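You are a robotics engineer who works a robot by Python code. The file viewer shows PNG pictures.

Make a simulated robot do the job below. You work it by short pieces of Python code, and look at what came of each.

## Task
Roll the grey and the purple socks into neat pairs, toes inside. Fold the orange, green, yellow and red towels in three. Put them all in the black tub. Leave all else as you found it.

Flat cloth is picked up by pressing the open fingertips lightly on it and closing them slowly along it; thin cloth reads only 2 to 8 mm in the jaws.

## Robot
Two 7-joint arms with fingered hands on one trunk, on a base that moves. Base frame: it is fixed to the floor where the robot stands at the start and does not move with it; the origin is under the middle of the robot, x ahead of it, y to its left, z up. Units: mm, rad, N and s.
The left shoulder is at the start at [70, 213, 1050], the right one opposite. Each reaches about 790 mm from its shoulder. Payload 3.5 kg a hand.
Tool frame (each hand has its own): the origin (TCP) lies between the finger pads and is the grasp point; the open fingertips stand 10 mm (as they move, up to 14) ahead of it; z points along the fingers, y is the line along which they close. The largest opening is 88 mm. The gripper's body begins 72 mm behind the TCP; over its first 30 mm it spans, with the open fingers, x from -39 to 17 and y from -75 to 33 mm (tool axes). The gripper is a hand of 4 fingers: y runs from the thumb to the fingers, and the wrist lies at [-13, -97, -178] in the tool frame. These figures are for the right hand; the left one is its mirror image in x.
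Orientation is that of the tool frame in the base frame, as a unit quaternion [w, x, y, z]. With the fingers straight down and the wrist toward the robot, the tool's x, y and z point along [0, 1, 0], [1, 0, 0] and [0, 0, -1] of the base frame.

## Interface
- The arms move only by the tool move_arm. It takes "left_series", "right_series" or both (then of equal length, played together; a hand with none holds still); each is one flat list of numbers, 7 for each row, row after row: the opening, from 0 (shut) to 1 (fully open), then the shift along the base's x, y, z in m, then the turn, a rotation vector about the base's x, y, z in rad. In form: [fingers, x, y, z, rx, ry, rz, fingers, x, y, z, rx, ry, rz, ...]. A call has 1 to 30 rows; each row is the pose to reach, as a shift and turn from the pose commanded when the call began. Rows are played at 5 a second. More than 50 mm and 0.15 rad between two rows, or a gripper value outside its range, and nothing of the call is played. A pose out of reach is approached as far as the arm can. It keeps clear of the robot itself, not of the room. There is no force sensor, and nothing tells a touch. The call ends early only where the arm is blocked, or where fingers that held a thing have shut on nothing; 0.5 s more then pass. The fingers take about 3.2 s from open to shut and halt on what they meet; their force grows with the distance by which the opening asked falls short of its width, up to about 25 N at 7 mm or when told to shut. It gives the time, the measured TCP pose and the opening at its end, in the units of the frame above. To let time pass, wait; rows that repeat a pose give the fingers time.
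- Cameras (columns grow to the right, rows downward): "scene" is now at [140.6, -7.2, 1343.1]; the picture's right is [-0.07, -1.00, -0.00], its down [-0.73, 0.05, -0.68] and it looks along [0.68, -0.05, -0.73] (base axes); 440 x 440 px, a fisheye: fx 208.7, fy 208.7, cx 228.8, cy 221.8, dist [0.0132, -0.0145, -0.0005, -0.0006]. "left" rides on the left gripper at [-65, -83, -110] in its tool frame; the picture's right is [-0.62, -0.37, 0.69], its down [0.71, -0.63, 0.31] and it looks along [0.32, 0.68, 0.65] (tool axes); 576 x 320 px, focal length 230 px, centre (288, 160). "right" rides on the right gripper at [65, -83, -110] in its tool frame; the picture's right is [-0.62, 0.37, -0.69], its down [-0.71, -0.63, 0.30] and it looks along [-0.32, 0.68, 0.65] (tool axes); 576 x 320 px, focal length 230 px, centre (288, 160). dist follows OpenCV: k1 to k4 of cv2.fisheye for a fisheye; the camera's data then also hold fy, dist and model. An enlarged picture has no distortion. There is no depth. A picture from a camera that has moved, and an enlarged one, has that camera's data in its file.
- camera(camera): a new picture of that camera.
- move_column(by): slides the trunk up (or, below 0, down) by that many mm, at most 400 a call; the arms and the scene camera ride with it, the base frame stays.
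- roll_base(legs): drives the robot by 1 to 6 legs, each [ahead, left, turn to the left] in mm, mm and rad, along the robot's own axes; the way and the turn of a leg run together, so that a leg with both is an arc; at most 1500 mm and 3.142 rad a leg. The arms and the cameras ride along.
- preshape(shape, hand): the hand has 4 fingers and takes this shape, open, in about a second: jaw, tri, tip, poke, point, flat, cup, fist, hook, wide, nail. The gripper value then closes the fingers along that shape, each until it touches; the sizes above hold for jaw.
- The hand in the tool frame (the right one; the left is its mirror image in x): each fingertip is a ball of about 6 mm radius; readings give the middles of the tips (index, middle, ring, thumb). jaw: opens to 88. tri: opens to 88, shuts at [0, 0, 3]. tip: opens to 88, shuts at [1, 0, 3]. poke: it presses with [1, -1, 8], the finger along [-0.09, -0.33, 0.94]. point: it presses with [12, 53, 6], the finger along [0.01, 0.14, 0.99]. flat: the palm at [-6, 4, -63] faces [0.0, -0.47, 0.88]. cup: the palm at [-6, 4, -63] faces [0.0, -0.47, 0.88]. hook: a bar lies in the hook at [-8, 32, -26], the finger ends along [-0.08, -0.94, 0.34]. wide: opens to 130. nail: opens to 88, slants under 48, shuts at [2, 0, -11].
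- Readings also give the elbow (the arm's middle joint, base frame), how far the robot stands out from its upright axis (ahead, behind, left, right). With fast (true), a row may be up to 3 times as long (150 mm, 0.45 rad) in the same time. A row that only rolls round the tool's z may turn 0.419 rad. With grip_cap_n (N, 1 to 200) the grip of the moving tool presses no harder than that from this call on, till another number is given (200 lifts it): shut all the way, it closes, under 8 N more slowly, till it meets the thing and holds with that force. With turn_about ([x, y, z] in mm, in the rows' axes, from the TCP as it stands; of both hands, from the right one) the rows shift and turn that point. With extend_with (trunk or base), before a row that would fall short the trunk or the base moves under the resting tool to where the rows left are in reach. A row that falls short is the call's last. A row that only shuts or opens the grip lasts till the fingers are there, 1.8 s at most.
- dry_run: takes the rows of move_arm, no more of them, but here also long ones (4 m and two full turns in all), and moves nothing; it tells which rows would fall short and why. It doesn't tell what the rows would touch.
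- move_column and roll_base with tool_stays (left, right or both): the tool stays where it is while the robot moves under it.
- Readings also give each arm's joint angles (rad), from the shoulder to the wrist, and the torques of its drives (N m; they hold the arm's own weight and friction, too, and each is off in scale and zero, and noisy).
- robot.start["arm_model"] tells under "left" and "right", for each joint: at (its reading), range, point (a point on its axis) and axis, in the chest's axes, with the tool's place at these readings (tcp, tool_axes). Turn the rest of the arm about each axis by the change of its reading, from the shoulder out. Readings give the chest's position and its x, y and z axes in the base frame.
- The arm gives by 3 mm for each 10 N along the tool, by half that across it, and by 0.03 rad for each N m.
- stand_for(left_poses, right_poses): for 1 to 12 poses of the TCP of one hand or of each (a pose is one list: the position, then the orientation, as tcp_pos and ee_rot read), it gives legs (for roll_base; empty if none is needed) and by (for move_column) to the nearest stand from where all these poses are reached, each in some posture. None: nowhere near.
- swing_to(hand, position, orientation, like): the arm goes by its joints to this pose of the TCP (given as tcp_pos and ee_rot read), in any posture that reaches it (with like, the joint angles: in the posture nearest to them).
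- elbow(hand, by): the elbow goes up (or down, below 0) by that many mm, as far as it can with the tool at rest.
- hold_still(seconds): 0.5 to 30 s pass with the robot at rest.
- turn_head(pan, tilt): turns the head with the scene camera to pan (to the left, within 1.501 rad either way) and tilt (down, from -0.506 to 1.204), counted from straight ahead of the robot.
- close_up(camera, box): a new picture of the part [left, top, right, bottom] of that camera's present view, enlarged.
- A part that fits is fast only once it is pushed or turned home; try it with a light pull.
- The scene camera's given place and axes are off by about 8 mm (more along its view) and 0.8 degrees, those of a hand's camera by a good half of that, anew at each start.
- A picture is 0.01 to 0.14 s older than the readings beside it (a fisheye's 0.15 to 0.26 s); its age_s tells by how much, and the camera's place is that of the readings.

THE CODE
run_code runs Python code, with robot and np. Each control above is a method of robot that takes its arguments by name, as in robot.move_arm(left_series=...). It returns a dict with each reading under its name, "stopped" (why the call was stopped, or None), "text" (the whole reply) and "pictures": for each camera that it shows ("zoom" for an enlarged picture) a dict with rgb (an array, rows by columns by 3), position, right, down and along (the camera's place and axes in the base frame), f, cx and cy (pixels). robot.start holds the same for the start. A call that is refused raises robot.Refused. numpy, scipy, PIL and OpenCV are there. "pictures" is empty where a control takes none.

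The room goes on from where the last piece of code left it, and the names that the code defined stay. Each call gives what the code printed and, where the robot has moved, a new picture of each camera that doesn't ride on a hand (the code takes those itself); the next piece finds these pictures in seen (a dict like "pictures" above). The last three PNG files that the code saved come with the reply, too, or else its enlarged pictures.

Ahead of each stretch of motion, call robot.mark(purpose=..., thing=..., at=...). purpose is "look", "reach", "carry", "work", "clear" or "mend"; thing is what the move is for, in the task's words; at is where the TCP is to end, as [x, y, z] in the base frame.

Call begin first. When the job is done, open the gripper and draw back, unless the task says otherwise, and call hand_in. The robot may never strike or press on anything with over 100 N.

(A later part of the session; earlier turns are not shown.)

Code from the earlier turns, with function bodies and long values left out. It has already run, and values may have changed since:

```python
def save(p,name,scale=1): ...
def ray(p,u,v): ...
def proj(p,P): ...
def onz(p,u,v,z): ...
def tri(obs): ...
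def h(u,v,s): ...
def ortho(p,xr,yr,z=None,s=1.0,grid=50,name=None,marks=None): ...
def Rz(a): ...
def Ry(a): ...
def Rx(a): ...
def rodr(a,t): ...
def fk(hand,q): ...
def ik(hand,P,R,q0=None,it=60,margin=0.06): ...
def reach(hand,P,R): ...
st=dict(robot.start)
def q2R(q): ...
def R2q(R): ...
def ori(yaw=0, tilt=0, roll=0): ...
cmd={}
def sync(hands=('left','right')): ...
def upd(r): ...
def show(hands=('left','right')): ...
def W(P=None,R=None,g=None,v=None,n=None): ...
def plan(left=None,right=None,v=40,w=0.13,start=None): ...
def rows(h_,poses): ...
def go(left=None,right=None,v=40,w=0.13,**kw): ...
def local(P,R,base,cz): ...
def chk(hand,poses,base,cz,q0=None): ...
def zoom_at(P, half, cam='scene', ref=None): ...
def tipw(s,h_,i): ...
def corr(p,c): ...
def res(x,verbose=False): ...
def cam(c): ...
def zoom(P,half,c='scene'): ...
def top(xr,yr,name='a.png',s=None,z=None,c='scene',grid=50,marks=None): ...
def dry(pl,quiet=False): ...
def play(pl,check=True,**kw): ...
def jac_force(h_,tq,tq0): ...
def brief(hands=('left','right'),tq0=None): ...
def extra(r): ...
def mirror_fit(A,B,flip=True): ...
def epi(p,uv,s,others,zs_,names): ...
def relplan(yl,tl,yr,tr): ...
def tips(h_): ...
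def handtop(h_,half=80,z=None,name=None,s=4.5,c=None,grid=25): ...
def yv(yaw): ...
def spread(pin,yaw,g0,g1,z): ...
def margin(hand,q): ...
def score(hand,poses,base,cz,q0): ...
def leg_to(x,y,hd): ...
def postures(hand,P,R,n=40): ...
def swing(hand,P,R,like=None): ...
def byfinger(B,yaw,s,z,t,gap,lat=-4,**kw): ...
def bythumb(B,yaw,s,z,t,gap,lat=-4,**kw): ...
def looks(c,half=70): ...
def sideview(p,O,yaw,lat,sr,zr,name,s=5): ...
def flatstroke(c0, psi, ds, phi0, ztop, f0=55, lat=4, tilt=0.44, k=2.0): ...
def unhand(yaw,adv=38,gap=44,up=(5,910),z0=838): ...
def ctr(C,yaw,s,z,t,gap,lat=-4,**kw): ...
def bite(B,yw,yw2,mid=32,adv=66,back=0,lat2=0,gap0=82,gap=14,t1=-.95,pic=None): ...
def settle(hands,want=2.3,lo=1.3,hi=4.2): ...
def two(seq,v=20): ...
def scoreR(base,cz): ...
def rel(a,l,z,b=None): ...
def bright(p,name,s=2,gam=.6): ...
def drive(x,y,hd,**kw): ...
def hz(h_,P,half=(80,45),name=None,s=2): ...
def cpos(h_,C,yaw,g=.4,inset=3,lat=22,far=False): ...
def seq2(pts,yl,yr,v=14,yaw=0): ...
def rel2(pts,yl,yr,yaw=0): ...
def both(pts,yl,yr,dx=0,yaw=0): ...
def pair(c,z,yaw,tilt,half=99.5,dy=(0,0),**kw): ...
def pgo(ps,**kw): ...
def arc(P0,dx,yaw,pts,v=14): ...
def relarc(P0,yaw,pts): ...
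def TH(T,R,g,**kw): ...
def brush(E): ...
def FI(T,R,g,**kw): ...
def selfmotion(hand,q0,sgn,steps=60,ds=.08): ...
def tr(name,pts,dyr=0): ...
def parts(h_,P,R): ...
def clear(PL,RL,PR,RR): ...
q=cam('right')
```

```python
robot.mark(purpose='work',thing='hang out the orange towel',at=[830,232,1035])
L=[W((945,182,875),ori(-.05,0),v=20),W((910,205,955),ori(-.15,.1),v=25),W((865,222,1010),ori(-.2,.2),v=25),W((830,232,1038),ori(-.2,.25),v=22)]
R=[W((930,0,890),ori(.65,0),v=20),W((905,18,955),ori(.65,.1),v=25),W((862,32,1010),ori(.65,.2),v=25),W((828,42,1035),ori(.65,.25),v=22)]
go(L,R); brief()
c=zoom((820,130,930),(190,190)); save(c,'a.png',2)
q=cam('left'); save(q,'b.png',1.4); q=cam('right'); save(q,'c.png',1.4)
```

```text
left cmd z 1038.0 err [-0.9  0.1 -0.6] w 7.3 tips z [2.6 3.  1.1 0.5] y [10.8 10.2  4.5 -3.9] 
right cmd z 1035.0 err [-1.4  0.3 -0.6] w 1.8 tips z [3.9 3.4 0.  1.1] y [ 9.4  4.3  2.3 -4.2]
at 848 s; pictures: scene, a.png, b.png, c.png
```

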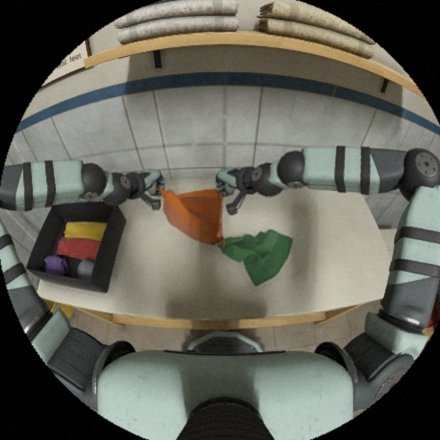

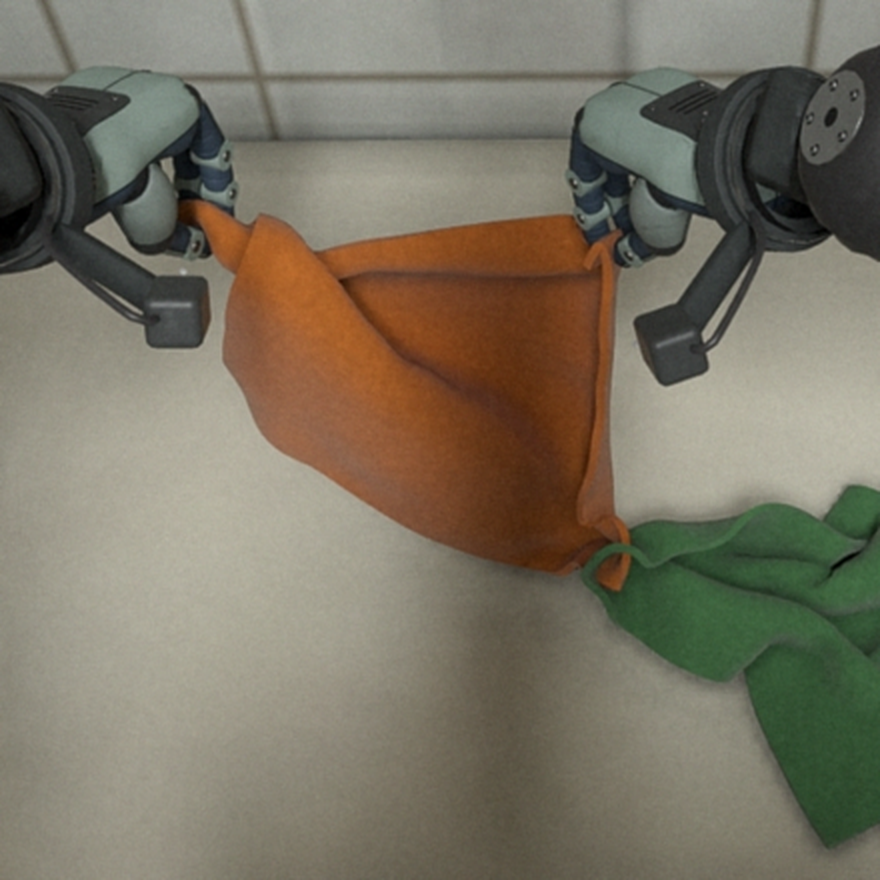

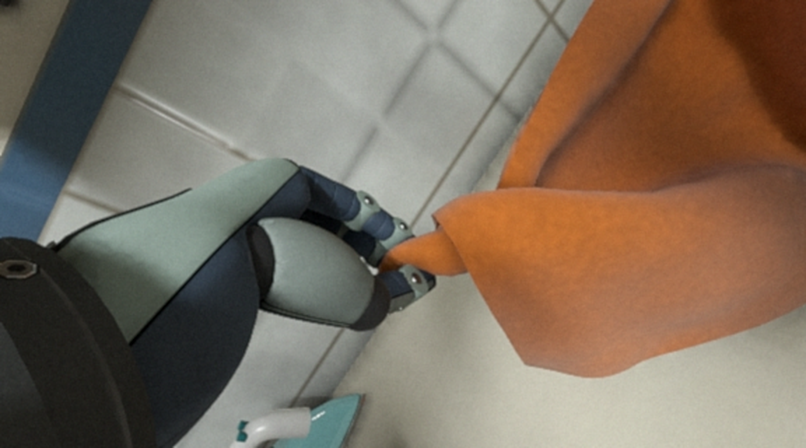

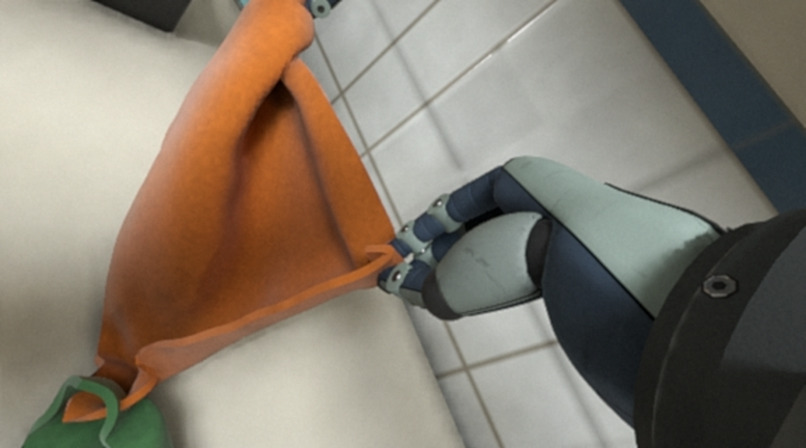

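```python
go(left=[W((835,232,1050),ori(-.2,1.45),n=10)]); brief()
c=zoom((820,130,930),(190,190)); save(c,'a.png',2)
q=cam('right'); save(q,'c.png',1.4); q=cam('left'); save(q,'b.png',1.4)
print(st['left_elbow'],np.round(st['left_joint angles'],2))
```

```text
left cmd z 1050.0 err [-0.3 -0.2 -1.3] w 6.5 tips z [3.6 4.1 1.1 0.5] y [11.4 10.6  4.5 -3.9] 
right cmd z 1035.0 err [-0.9  0.5 -0.7] w 1.8 tips z [3.9 3.4 0.  1.1] y [ 9.4  4.3  2.3 -4.2] 
[517.1, 460.8, 1066.0] [ 0.98  0.88  1.26  1.87 -1.48  0.18 -2.38]
at 851 s; pictures: scene, a.png, c.png, b.png
```

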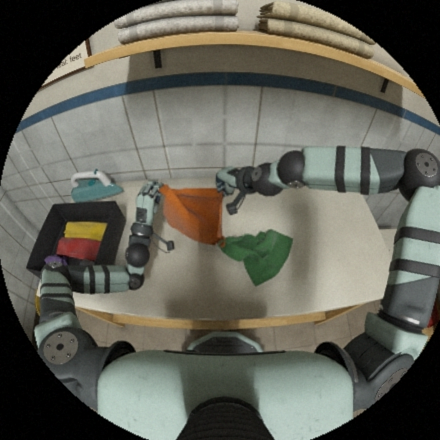

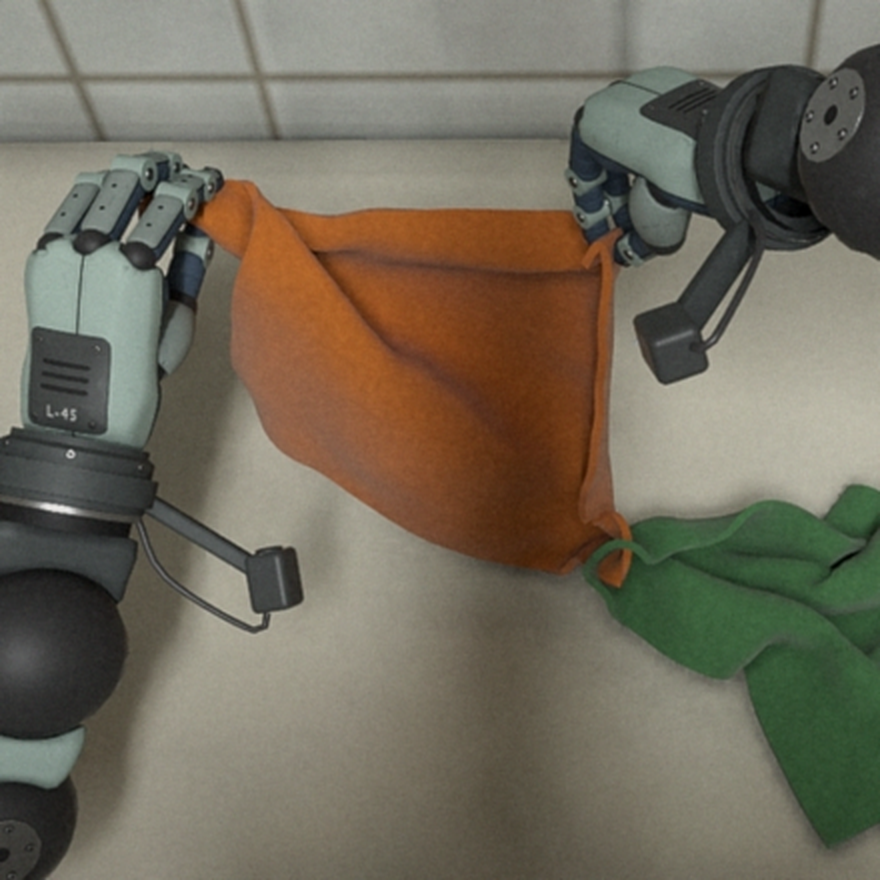

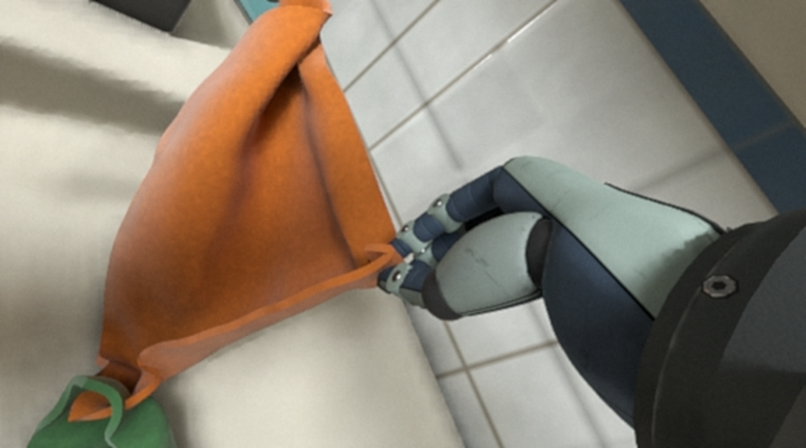

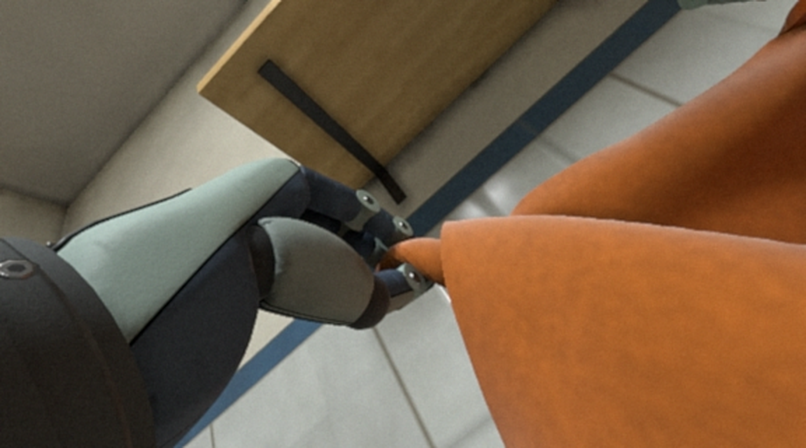

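```python
PP=[((910,180,1048),(-.5,1.15),(790,35,1040),(.5,.25)),
    ((958,95,1045),(-.8,.9),(772,45,1040),(.4,.2)),
    ((963,150,1020),(-.8,.75),(772,115,1020),(.5,.15)),
    ((960,222,955),(-.8,.5),(772,192,950),(.7,.1)),
    ((957,275,885),(-.8,.25),(770,250,868),(.8,0))]
L=[W(p[0],ori(*p[1]),v=28) for p in PP]; R=[W(p[2],ori(*p[3]),v=28) for p in PP]
print([clear(l['P'],l['R'],r_['P'],r_['R']) for l,r_ in zip(L,R)])
print(dry(plan(L,R)))
for by in (36,110,160):
    print(by,chk('left',[(l['P'],l['R']) for l in L],(280,by,0),1191),chk('right',[(l['P'],l['R']) for l in R],(280,by,0),1191))
```

```text
[(123, 0, 6), (69, 0, 6), (53, 0, 5), (29, 0, 5), (27, 0, 5)]
DRY: every row is in reach
True
36 [0.001, 0.0, 0.0, 0.002, 0.0] [0.001, 0.0, 0.001, 0.002, 0.001]
110 [0.001, 0.001, 0.0, 0.002, 0.0] [0.001, 0.0, 0.001, 0.002, 0.0]
160 [0.001, 0.002, 0.0, 0.002, 0.002] [0.0, 0.0, 0.001, 0.0, 0.0]
at 851 s; pictures: scene
```

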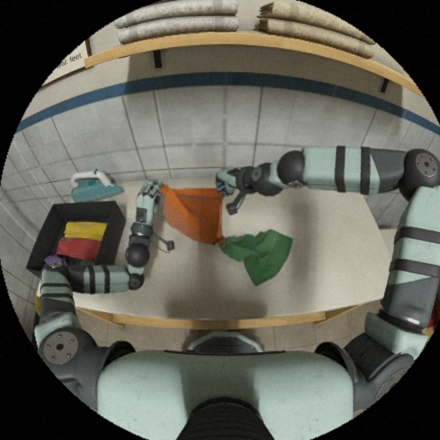

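```python
robot.mark(purpose='work',thing='lay the orange towel flat',at=[957,275,885])
go(L[:2],R[:2]); brief(); print(st['left_elbow'],np.round(st['left_joint angles'],2),st['right_elbow'])
c=zoom((860,70,930),(190,190)); save(c,'a.png',2)
q=cam('right'); save(q,'c.png',1.4); q=cam('left'); save(q,'b.png',1.4)
```

```text
left cmd z 1045.0 err [ 0.5 -1.1 -1.1] w 6.5 tips z [2.2 3.5 1.1 0.8] y [ 9.   8.8  4.5 -5. ] 
right cmd z 1040.0 err [-0.7 -0.3 -1.3] w 1.8 tips z [3.8 2.7 0.  1.5] y [ 8.2  5.7  2.3 -4.1] 
[596.0, 411.9, 1156.2] [ 1.47  0.67  1.31  1.39 -0.31 -0.07 -1.6 ] [579.1, -224.1, 1371.1]
at 855 s; pictures: scene, a.png, c.png, b.png
```

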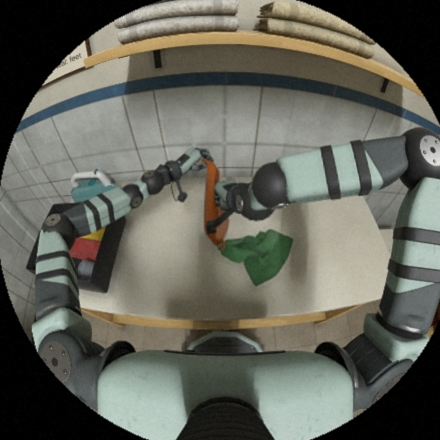

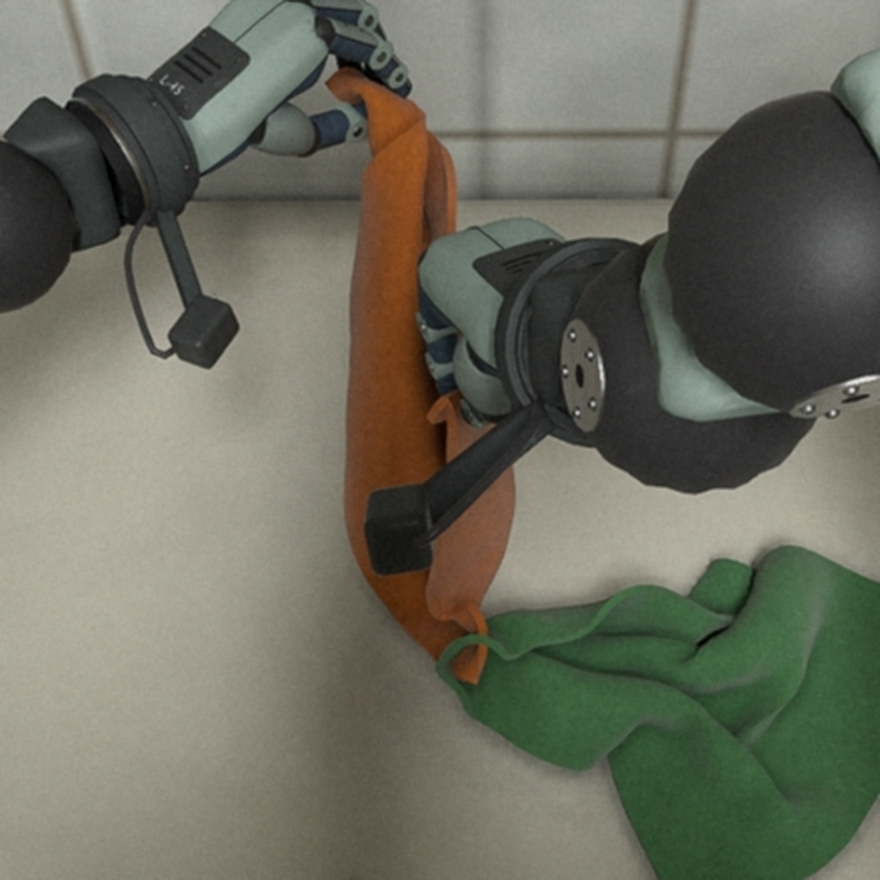

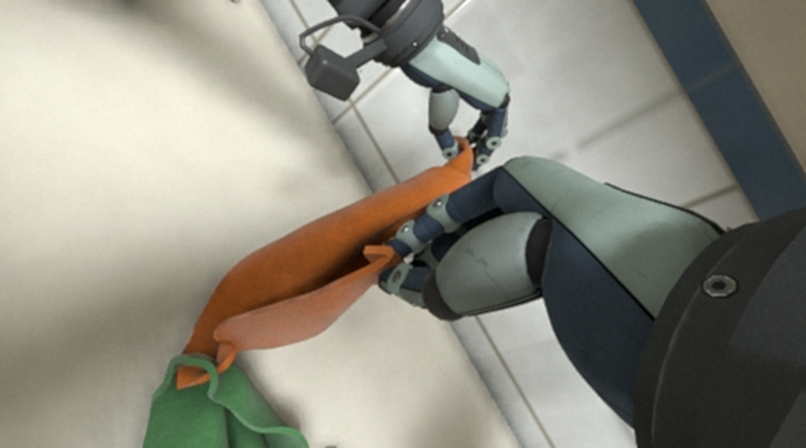

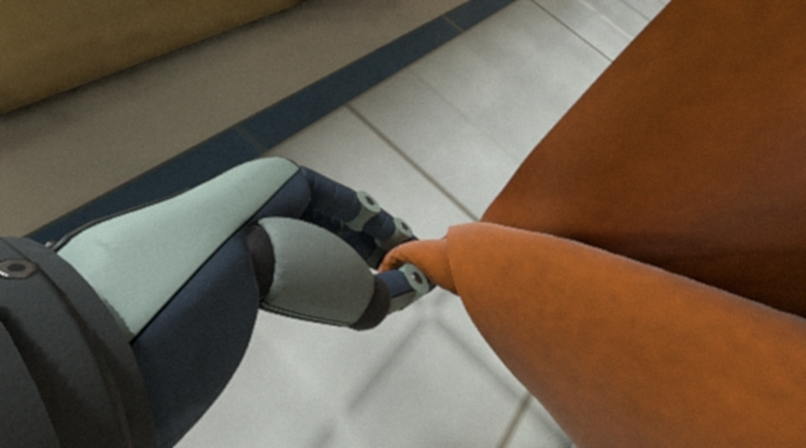

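```python
go(L[2:4],R[2:4]); brief(); print(st['left_elbow'],np.round(st['left_joint angles'],2),st['right_elbow'])
c=zoom((860,140,880),(190,190)); save(c,'a.png',2)
q=cam('right'); save(q,'c.png',1.4); q=cam('left'); save(q,'b.png',1.4)
```

```text
left cmd z 955.0 err [ 0.3  0.2 -1.3] w 6.5 tips z [2.2 2.7 1.1 0.8] y [ 9.   8.3  4.5 -5. ] 
right cmd z 950.0 err [-0.7  0.2 -0.7] w 1.6 tips z [3.8 1.9 0.  1. ] y [ 8.2  4.3  2.3 -4.7] 
[585.0, 430.0, 1178.9] [ 1.58  0.74  1.11  1.18 -0.03 -0.36 -1.54] [618.1, -106.9, 1297.0]
at 858 s; pictures: scene, a.png, c.png, b.png
```

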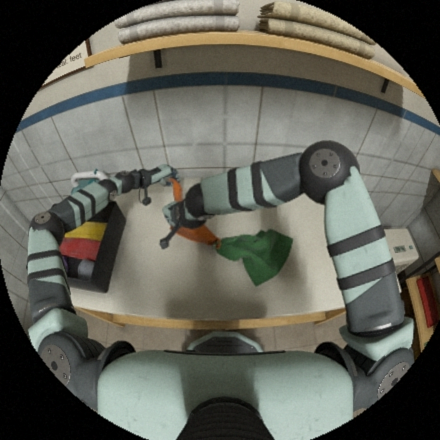

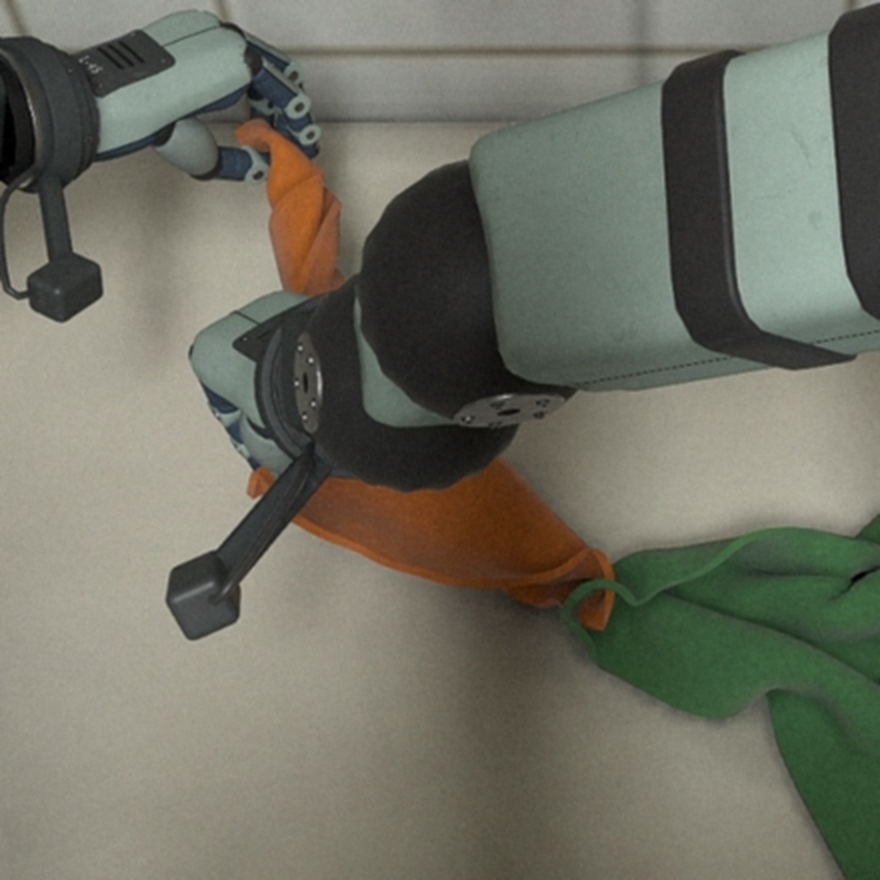

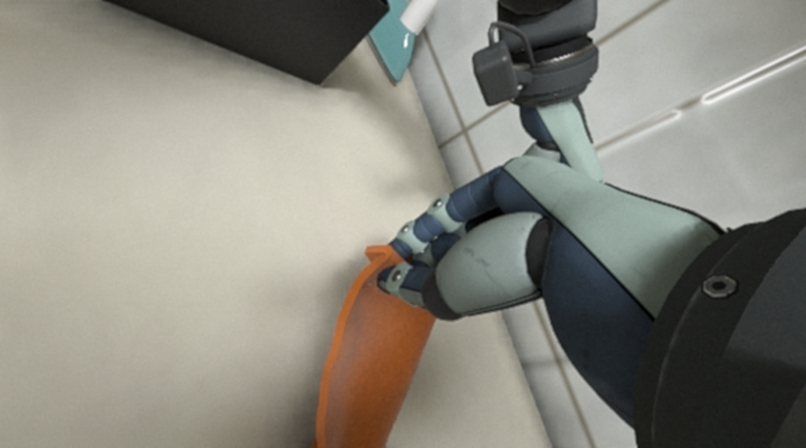

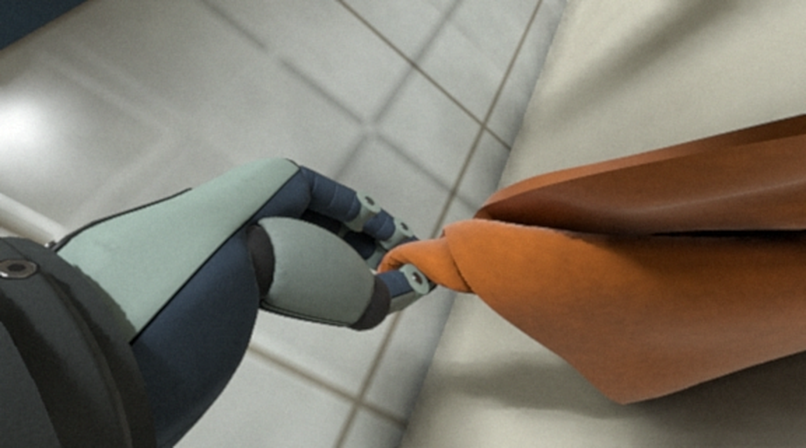

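```python
robot.mark(purpose='clear',thing='orange towel corners',at=[930,300,990])
go(left=[W((955,218,945),ori(-.8,.4),.35,n=5),W((945,255,975),ori(-.6,.3),.35),W((900,310,1000),ori(-.3,.1),.35)],right=[W(n=5),W((772,225,915),ori(.75,.05),v=22),W((768,252,865),ori(.8,0),v=22)]); brief()
q=cam('left'); save(q,'b.png',1.4); q=cam('right'); save(q,'c.png',1.4)
c=zoom((860,140,850),(190,190)); save(c,'a.png',2)
```

```text
left cmd z 1000.0 err [ 0.5 -1.3 -1.3] w 28.8 tips z [2.5 3.4 1.1 3.1] y [ 21.   20.7  22.  -21.8] 
right cmd z 865.0 err [-0.6  0.5 -1.3] w 1.6 tips z [3.1 1.9 0.  1. ] y [ 7.9  4.3  2.3 -4.7]
at 861 s; pictures: scene, b.png, c.png, a.png
```

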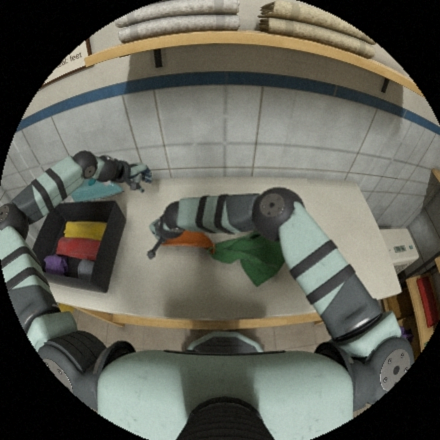

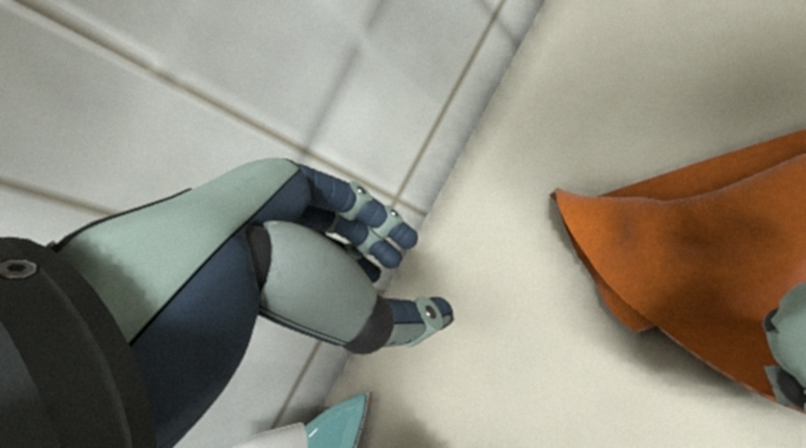

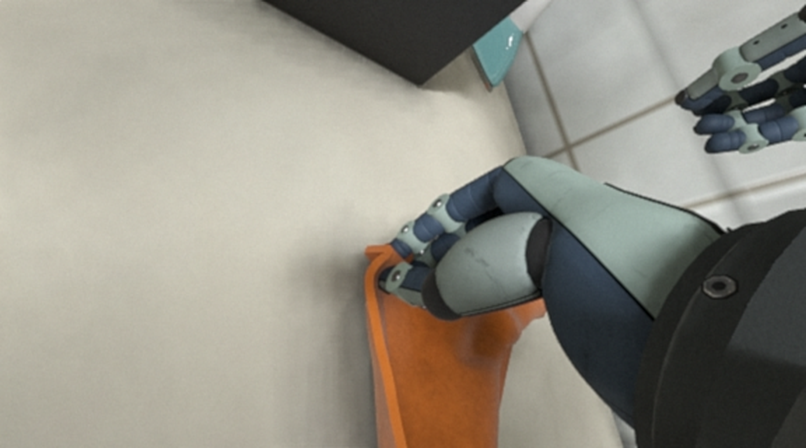

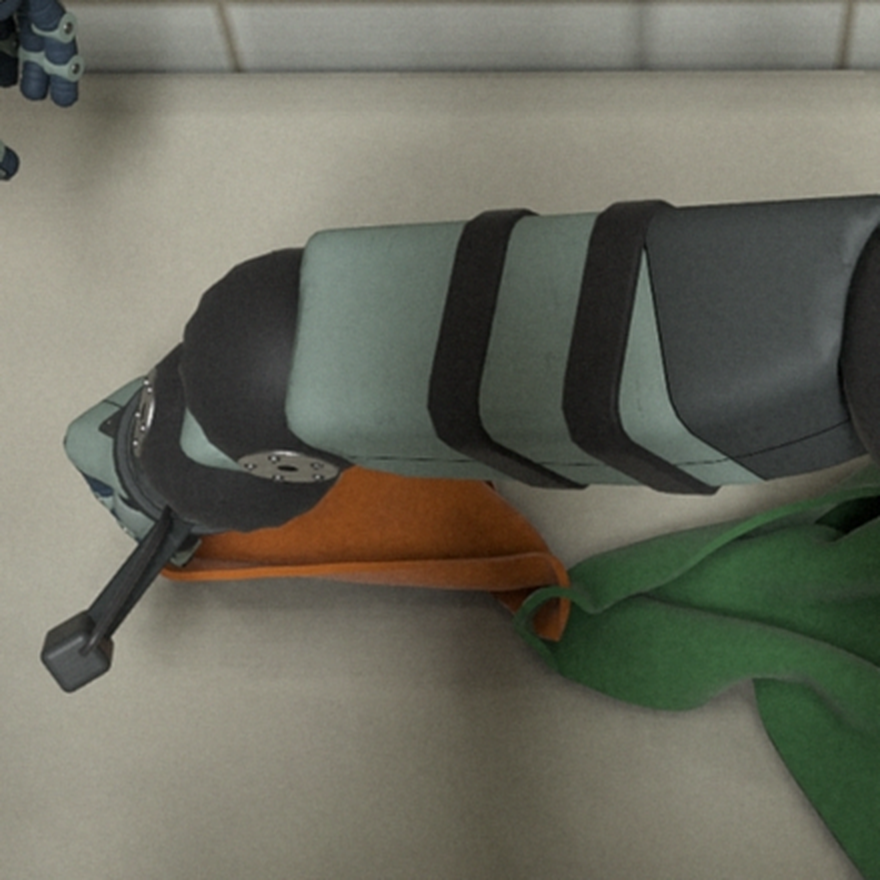

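```python
robot.mark(purpose='work',thing='open out the orange towel',at=[950,20,870])
go(right=[W((795,225,925),ori(.75,.05),v=25),W((850,150,965),ori(.7,.1),v=28),W((905,70,940),ori(.7,.1),v=28)]); brief(['right'])
c=zoom((860,140,850),(190,190)); save(c,'a.png',2)
q=cam('left'); save(q,'b.png',1.4); q=cam('right'); save(q,'c.png',1.4)
```

```text
right cmd z 940.0 err [ 0.   0.3 -1.1] w 1.6 tips z [3.9 1.9 0.  1. ] y [ 8.4  4.3  2.3 -4.7]
at 864 s; pictures: scene, a.png, b.png, c.png
```

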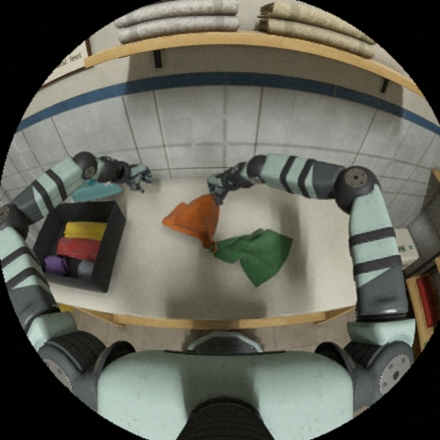

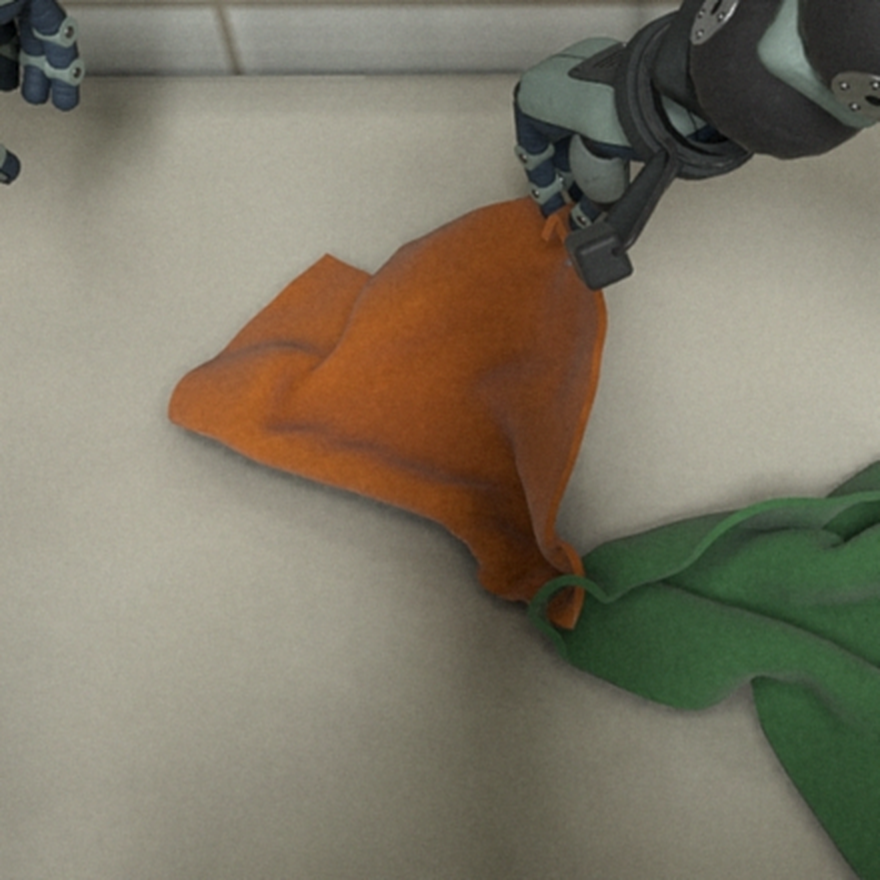

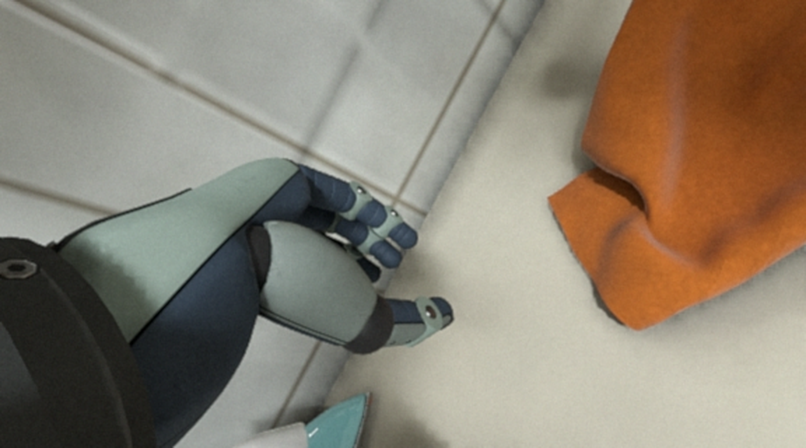

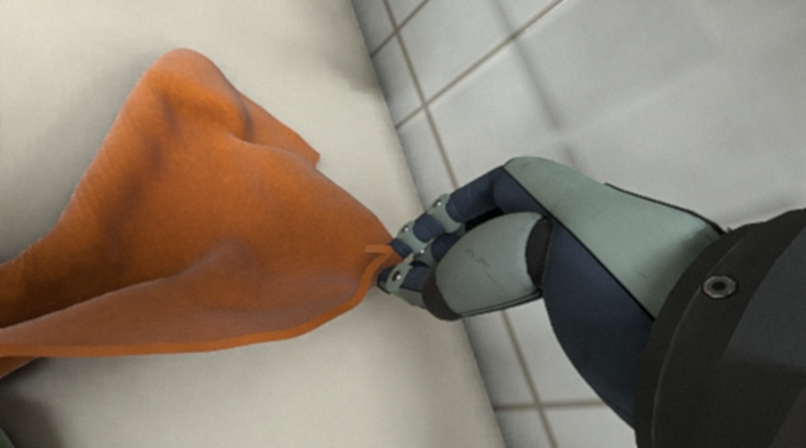

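```python
for nm,uv in dict(D=(328,254),e1=(372,275),e2=(215,358),fold=(170,415)).items(): print(nm,onz(c,uv[0]/2,uv[1]/2,824).round())
robot.mark(purpose='reach',thing='far corner of the orange towel',at=[930,190,830])
go(left=[W((915,255,940),ori(-.2,0),.38),W((932,200,868),ori(-.1,0),.38,v=28)],right=[W((920,35,925),ori(.7,.1),v=20),W((930,-5,895),ori(.7,.1),v=20)]); brief()
handtop('left',70,z=824,name='a.png',s=5.5); q=cam('right'); save(q,'c.png',1.4)
```

```text
D [980. 216. 824.]
e1 [965. 190. 824.]
e2 [906. 267. 824.]
fold [869. 283. 824.]
left cmd z 868.0 err [-0.6 -1.6 -1.2] w 31.6 tips z [4.2 3.2 1.6 2.3] y [ 22.1  23.8  23.2 -22.9] 
right cmd z 895.0 err [-0.8 -0.7 -0.9] w 1.6 tips z [3.9 1.9 0.  1. ] y [ 8.4  4.3  2.3 -4.7]
at 867 s; pictures: scene, a.png, c.png
```

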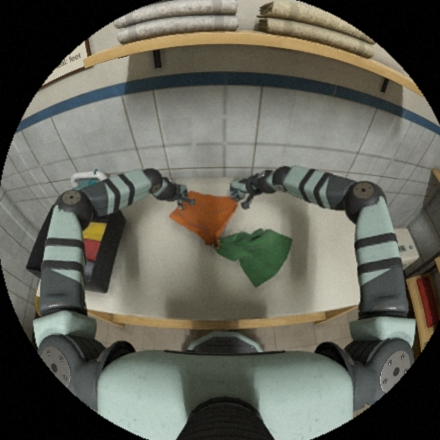

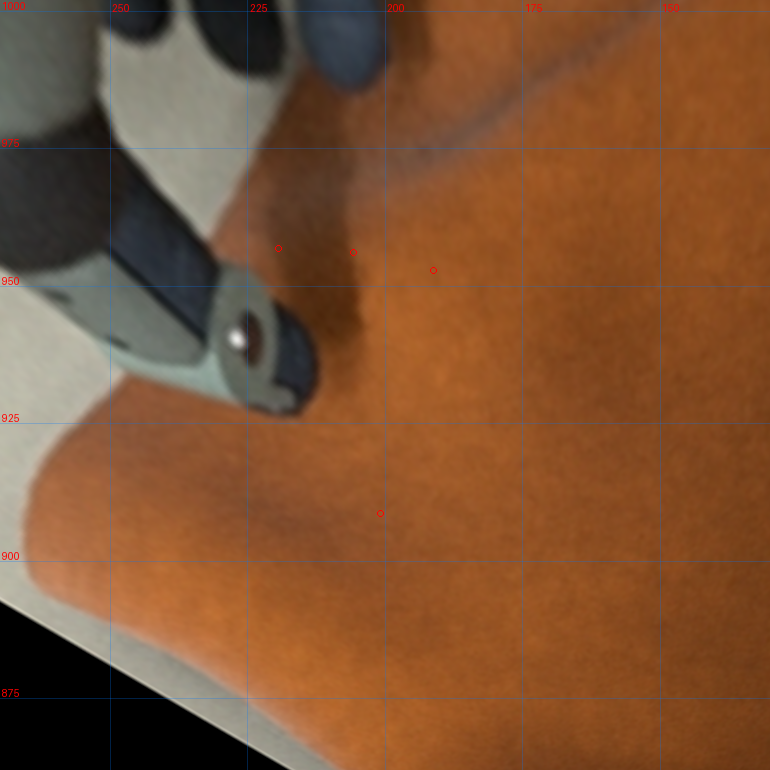

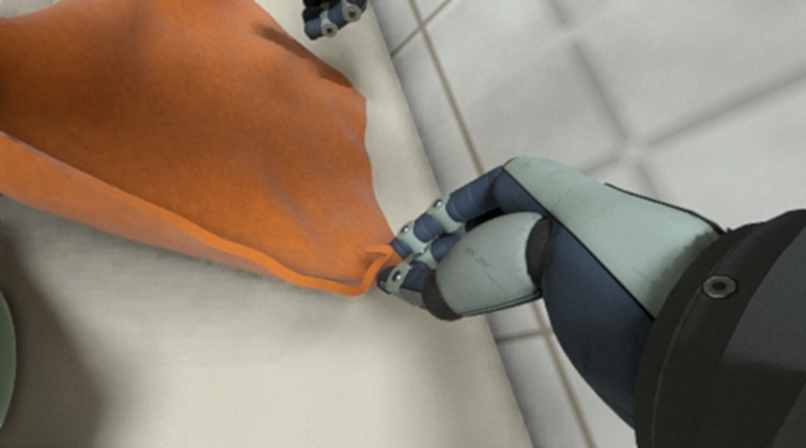

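```python
top((740,1080),(-50,290),'a.png',z=824,grid=25)
q=cam('left'); save(q,'b.png',1.5); qr=cam('right'); print('D',onz(qr,366/1.4,97/1.4,824).round())
```

```text
D [1046.  188.  824.]
at 867 s; pictures: a.png, b.png
```

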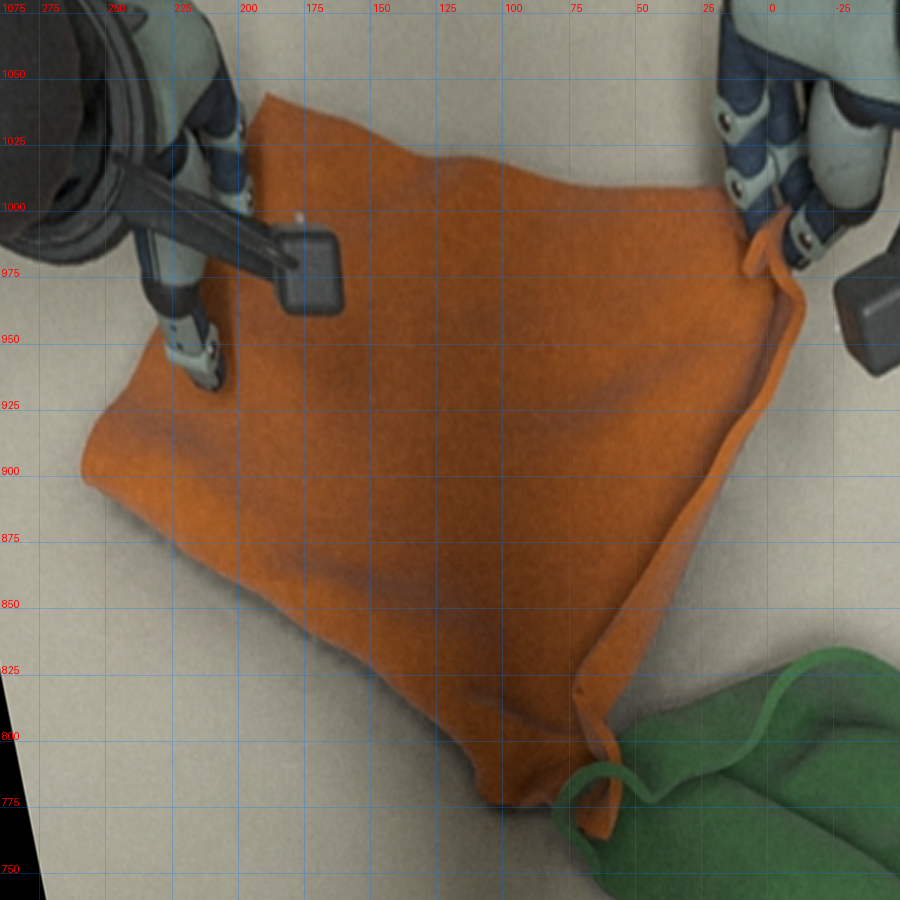

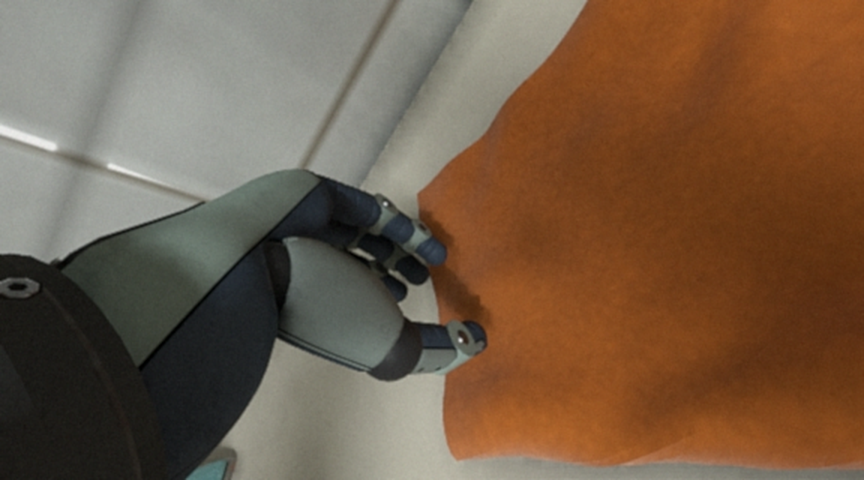

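```python
robot.mark(purpose='work',thing='slide the orange towel into reach',at=[925,262,831])
go(left=[W((978,190,850),ori(-.2,.04),.1,n=4),W((980,190,830.5),v=8)]); brief(['left']); settle(['left'],want=2.8,lo=1.8,hi=5.5)
go(left=[W((955,232,cmd['left'][0][2]),ori(-.05,.04),v=14),W((920,265,cmd['left'][0][2]),ori(.1,.04),v=14)],right=[W((945,25,890),ori(.7,.1)),W((950,58,888),ori(.7,.1))]); brief()
go(left=[W(cmd['left'][0]+[0,0,18],v=10),W((950,255,862),ori(0,0),.38,n=3)])
handtop('left',70,z=824,name='b.png',s=5.5); top((740,1080),(0,340),'a.png',z=824,grid=25); print(st['left_elbow'])
```

```text
left cmd z 830.5 err [ 2.1 -2.3  2.8] w 9.4 tips z [2.2 2.4 0.9 0. ] y [ 5.1  7.6  6.2 -4.7] 
left cmd z 830.5 err [ 2.  -3.7  3.2] w 7.2 tips z [2.4 3.5 0.9 0.6] y [ 4.6  7.9  1.5 -7.3] 
right cmd z 888.0 err [-1.2  0.1 -0.9] w 1.6 tips z [3.9 1.9 0.  1. ] y [ 8.4  4.3  2.3 -4.7] 
[623.9, 363.0, 1185.9]
at 874 s; pictures: scene, b.png, a.png
```

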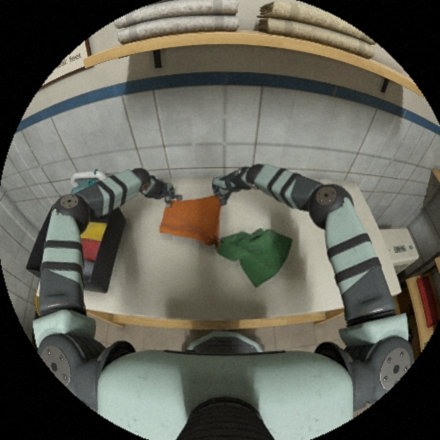

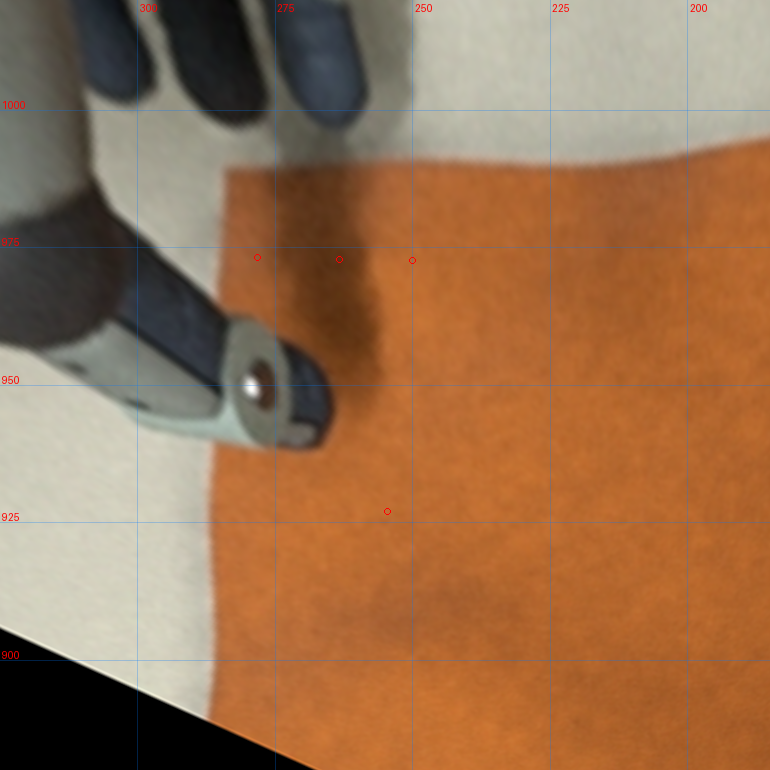

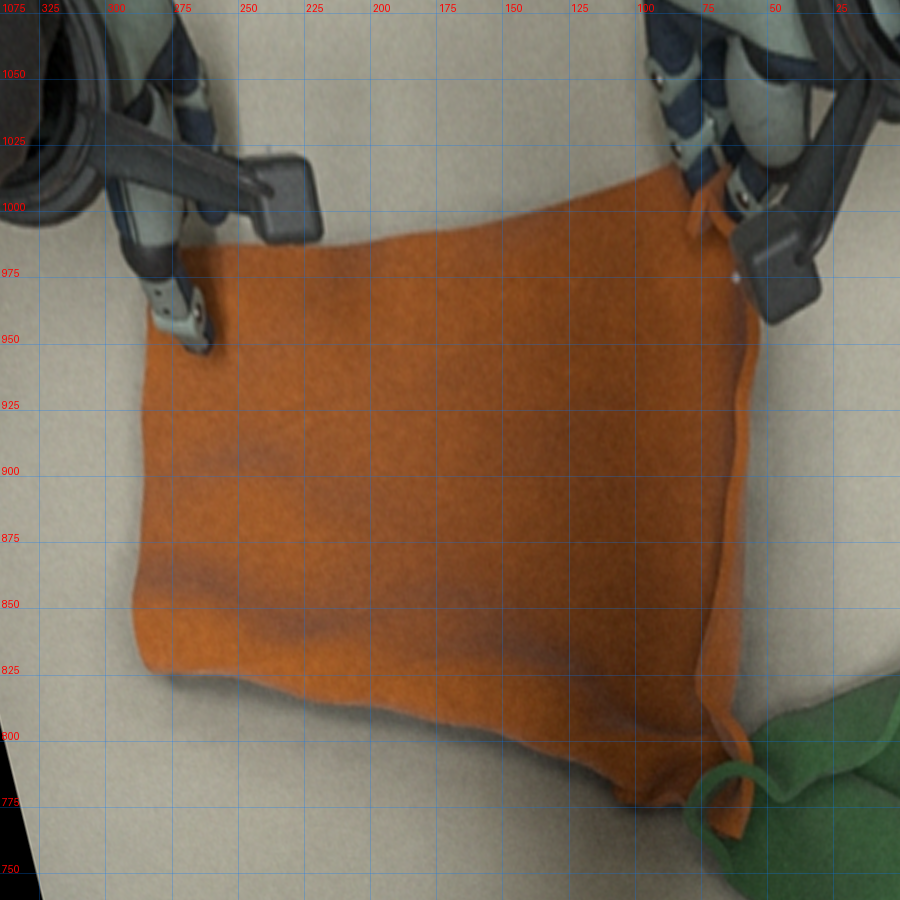

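```python
robot.mark(purpose='reach',thing='far corner of the orange towel',at=[961,262,829])
go(left=[W((961,262,842),ori(0,0),.4),W((961,262,828.5),v=7)]); brief(['left']); settle(['left'],want=3,lo=2,hi=5)
go(left=[W(g=0,n=8)],grip_cap_n=12); brief()
robot.mark(purpose='work',thing='hang out the orange towel',at=[790,268,1075])
L=[W((955,262,870),ori(0,.05),v=20),W((915,264,965),ori(0,.15),v=28),W((850,266,1040),ori(0,.25),v=28),W((790,268,1075),ori(0,.3),v=22)]
R=[W((948,60,895),ori(.7,.1)),W((912,63,965),ori(.7,.15),v=28),W((850,66,1025),ori(.7,.2),v=28),W((792,68,1050),ori(.7,.25),v=22)]
go(L,R); brief(); print(st['left_elbow'])
c=zoom((790,160,930),(190,190)); save(c,'a.png',2)
q=cam('left'); save(q,'b.png',1.4); q=cam('right'); save(q,'c.png',1.4)
```

```text
left cmd z 828.5 err [ 1.7 -1.3  5.5] w 35.2 tips z [3.2 3.3 0.1 1.8] y [ 22.1  22.2  24.5 -25.2] 
left cmd z 830.5 err [ 1.4 -1.2  3.7] w 35.2 tips z [2.9 2.9 0.1 3.1] y [ 23.9  23.1  24.5 -23.9] 
left cmd z 830.5 err [ 2.2 -1.5  2.6] w 12.8 tips z [ 2.5  3.1  0.1 -0.1] y [10.6 11.9  8.2 -4.1] 
right cmd z 888.0 err [-0.3 -0.1 -1. ] w 1.6 tips z [3.9 1.9 0.  1. ] y [ 8.4  4.3  2.3 -4.7] 
left cmd z 1075.0 err [-0.4 -0.2 -0.9] w 9.4 tips z [2.7 4.  0.8 0.1] y [11.3 10.8  4.6 -4.2] 
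right cmd z 1050.0 err [-0.9 -0.2 -0.1] w 1.6 tips z [4.  1.9 0.  1. ] y [ 9.2  4.3  2.3 -4.7] 
[499.1, 488.0, 1285.0]
at 882 s; pictures: scene, a.png, b.png, c.png
```

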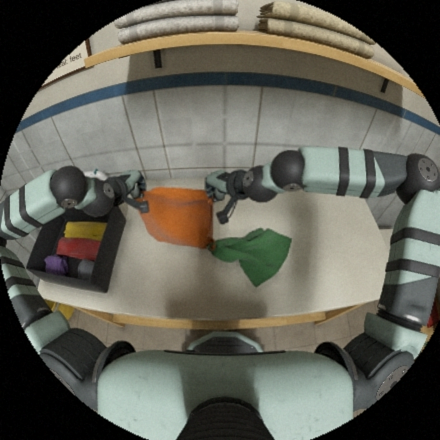

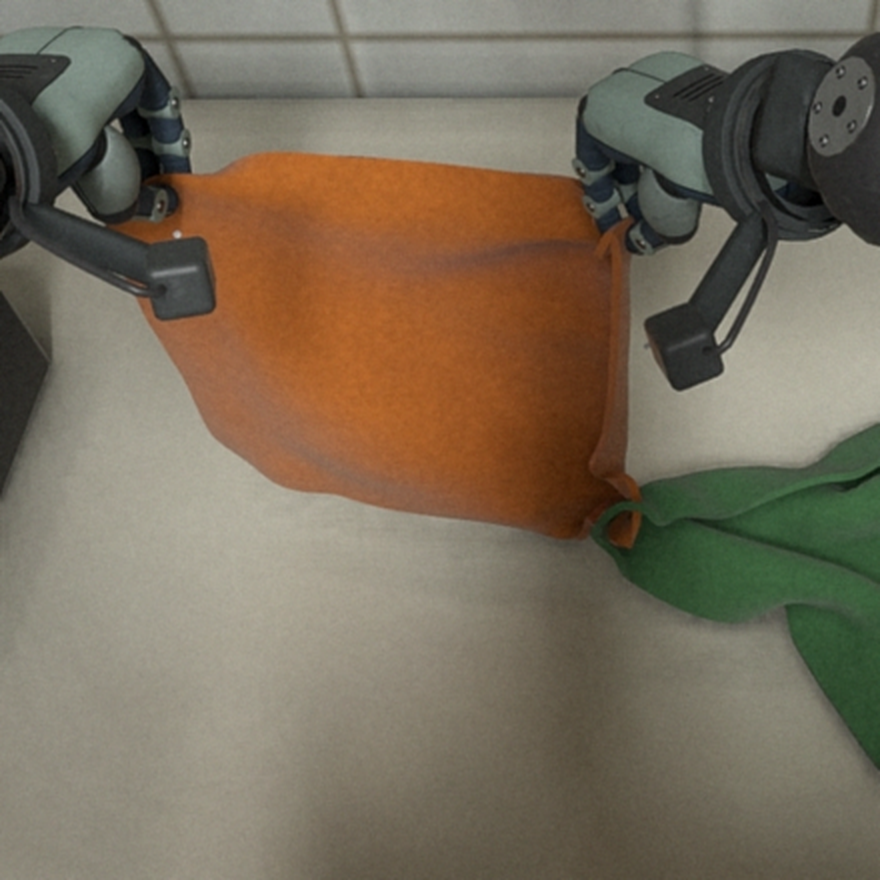

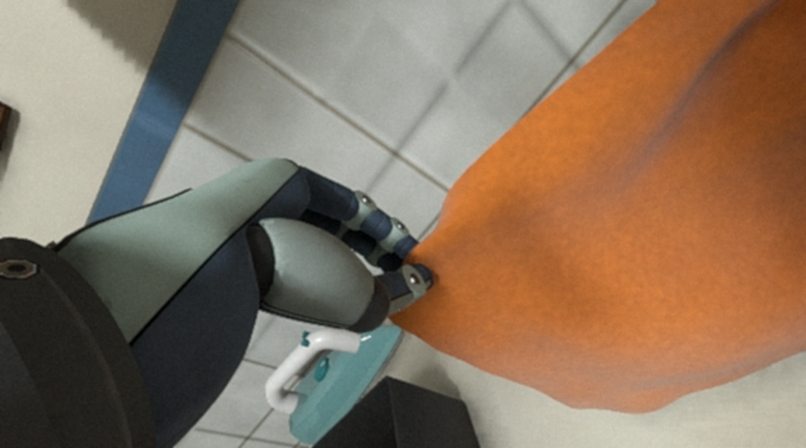

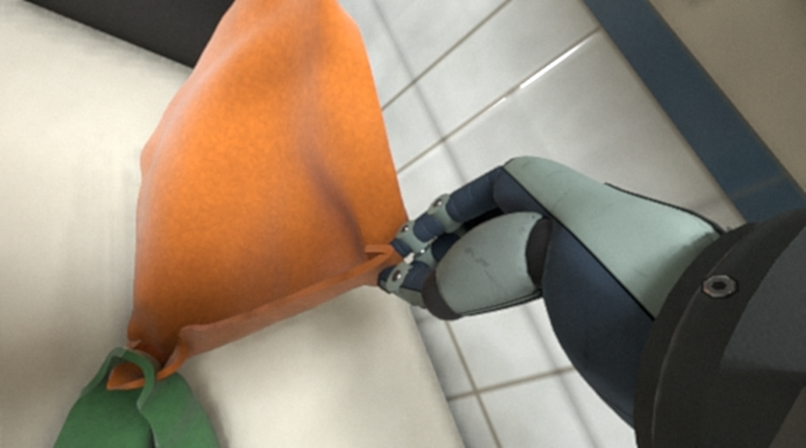

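```python
L=[W((730,268,1045),ori(0,.2),v=25),W((670,268,980),ori(0,.05),v=28),W((625,268,900),ori(0,-.15),v=28)]
R=[W((735,68,1030),ori(.6,.2),v=25),W((675,68,975),ori(.5,.05),v=28),W((628,68,905),ori(.4,-.15),v=28)]
print(dry(plan(L,R))); print([clear(l['P'],l['R'],r_['P'],r_['R']) for l,r_ in zip(L,R)])
```

```text
DRY: left hand would fall short: row 5, 6, 7, 8, 9, 10, 11 (row 5: joint 4 at its end (1 is at the shoulder); short by 9.0 mm and 0.017 rad; the last pose is in reach with the trunk moved by 50.0 mm; with extend_with the robot looks for a place from which the rows are in reach)
False
[(97, 0, 0), (77, 0, 0), (58, 0, 0)]
at 882 s; pictures: scene
```

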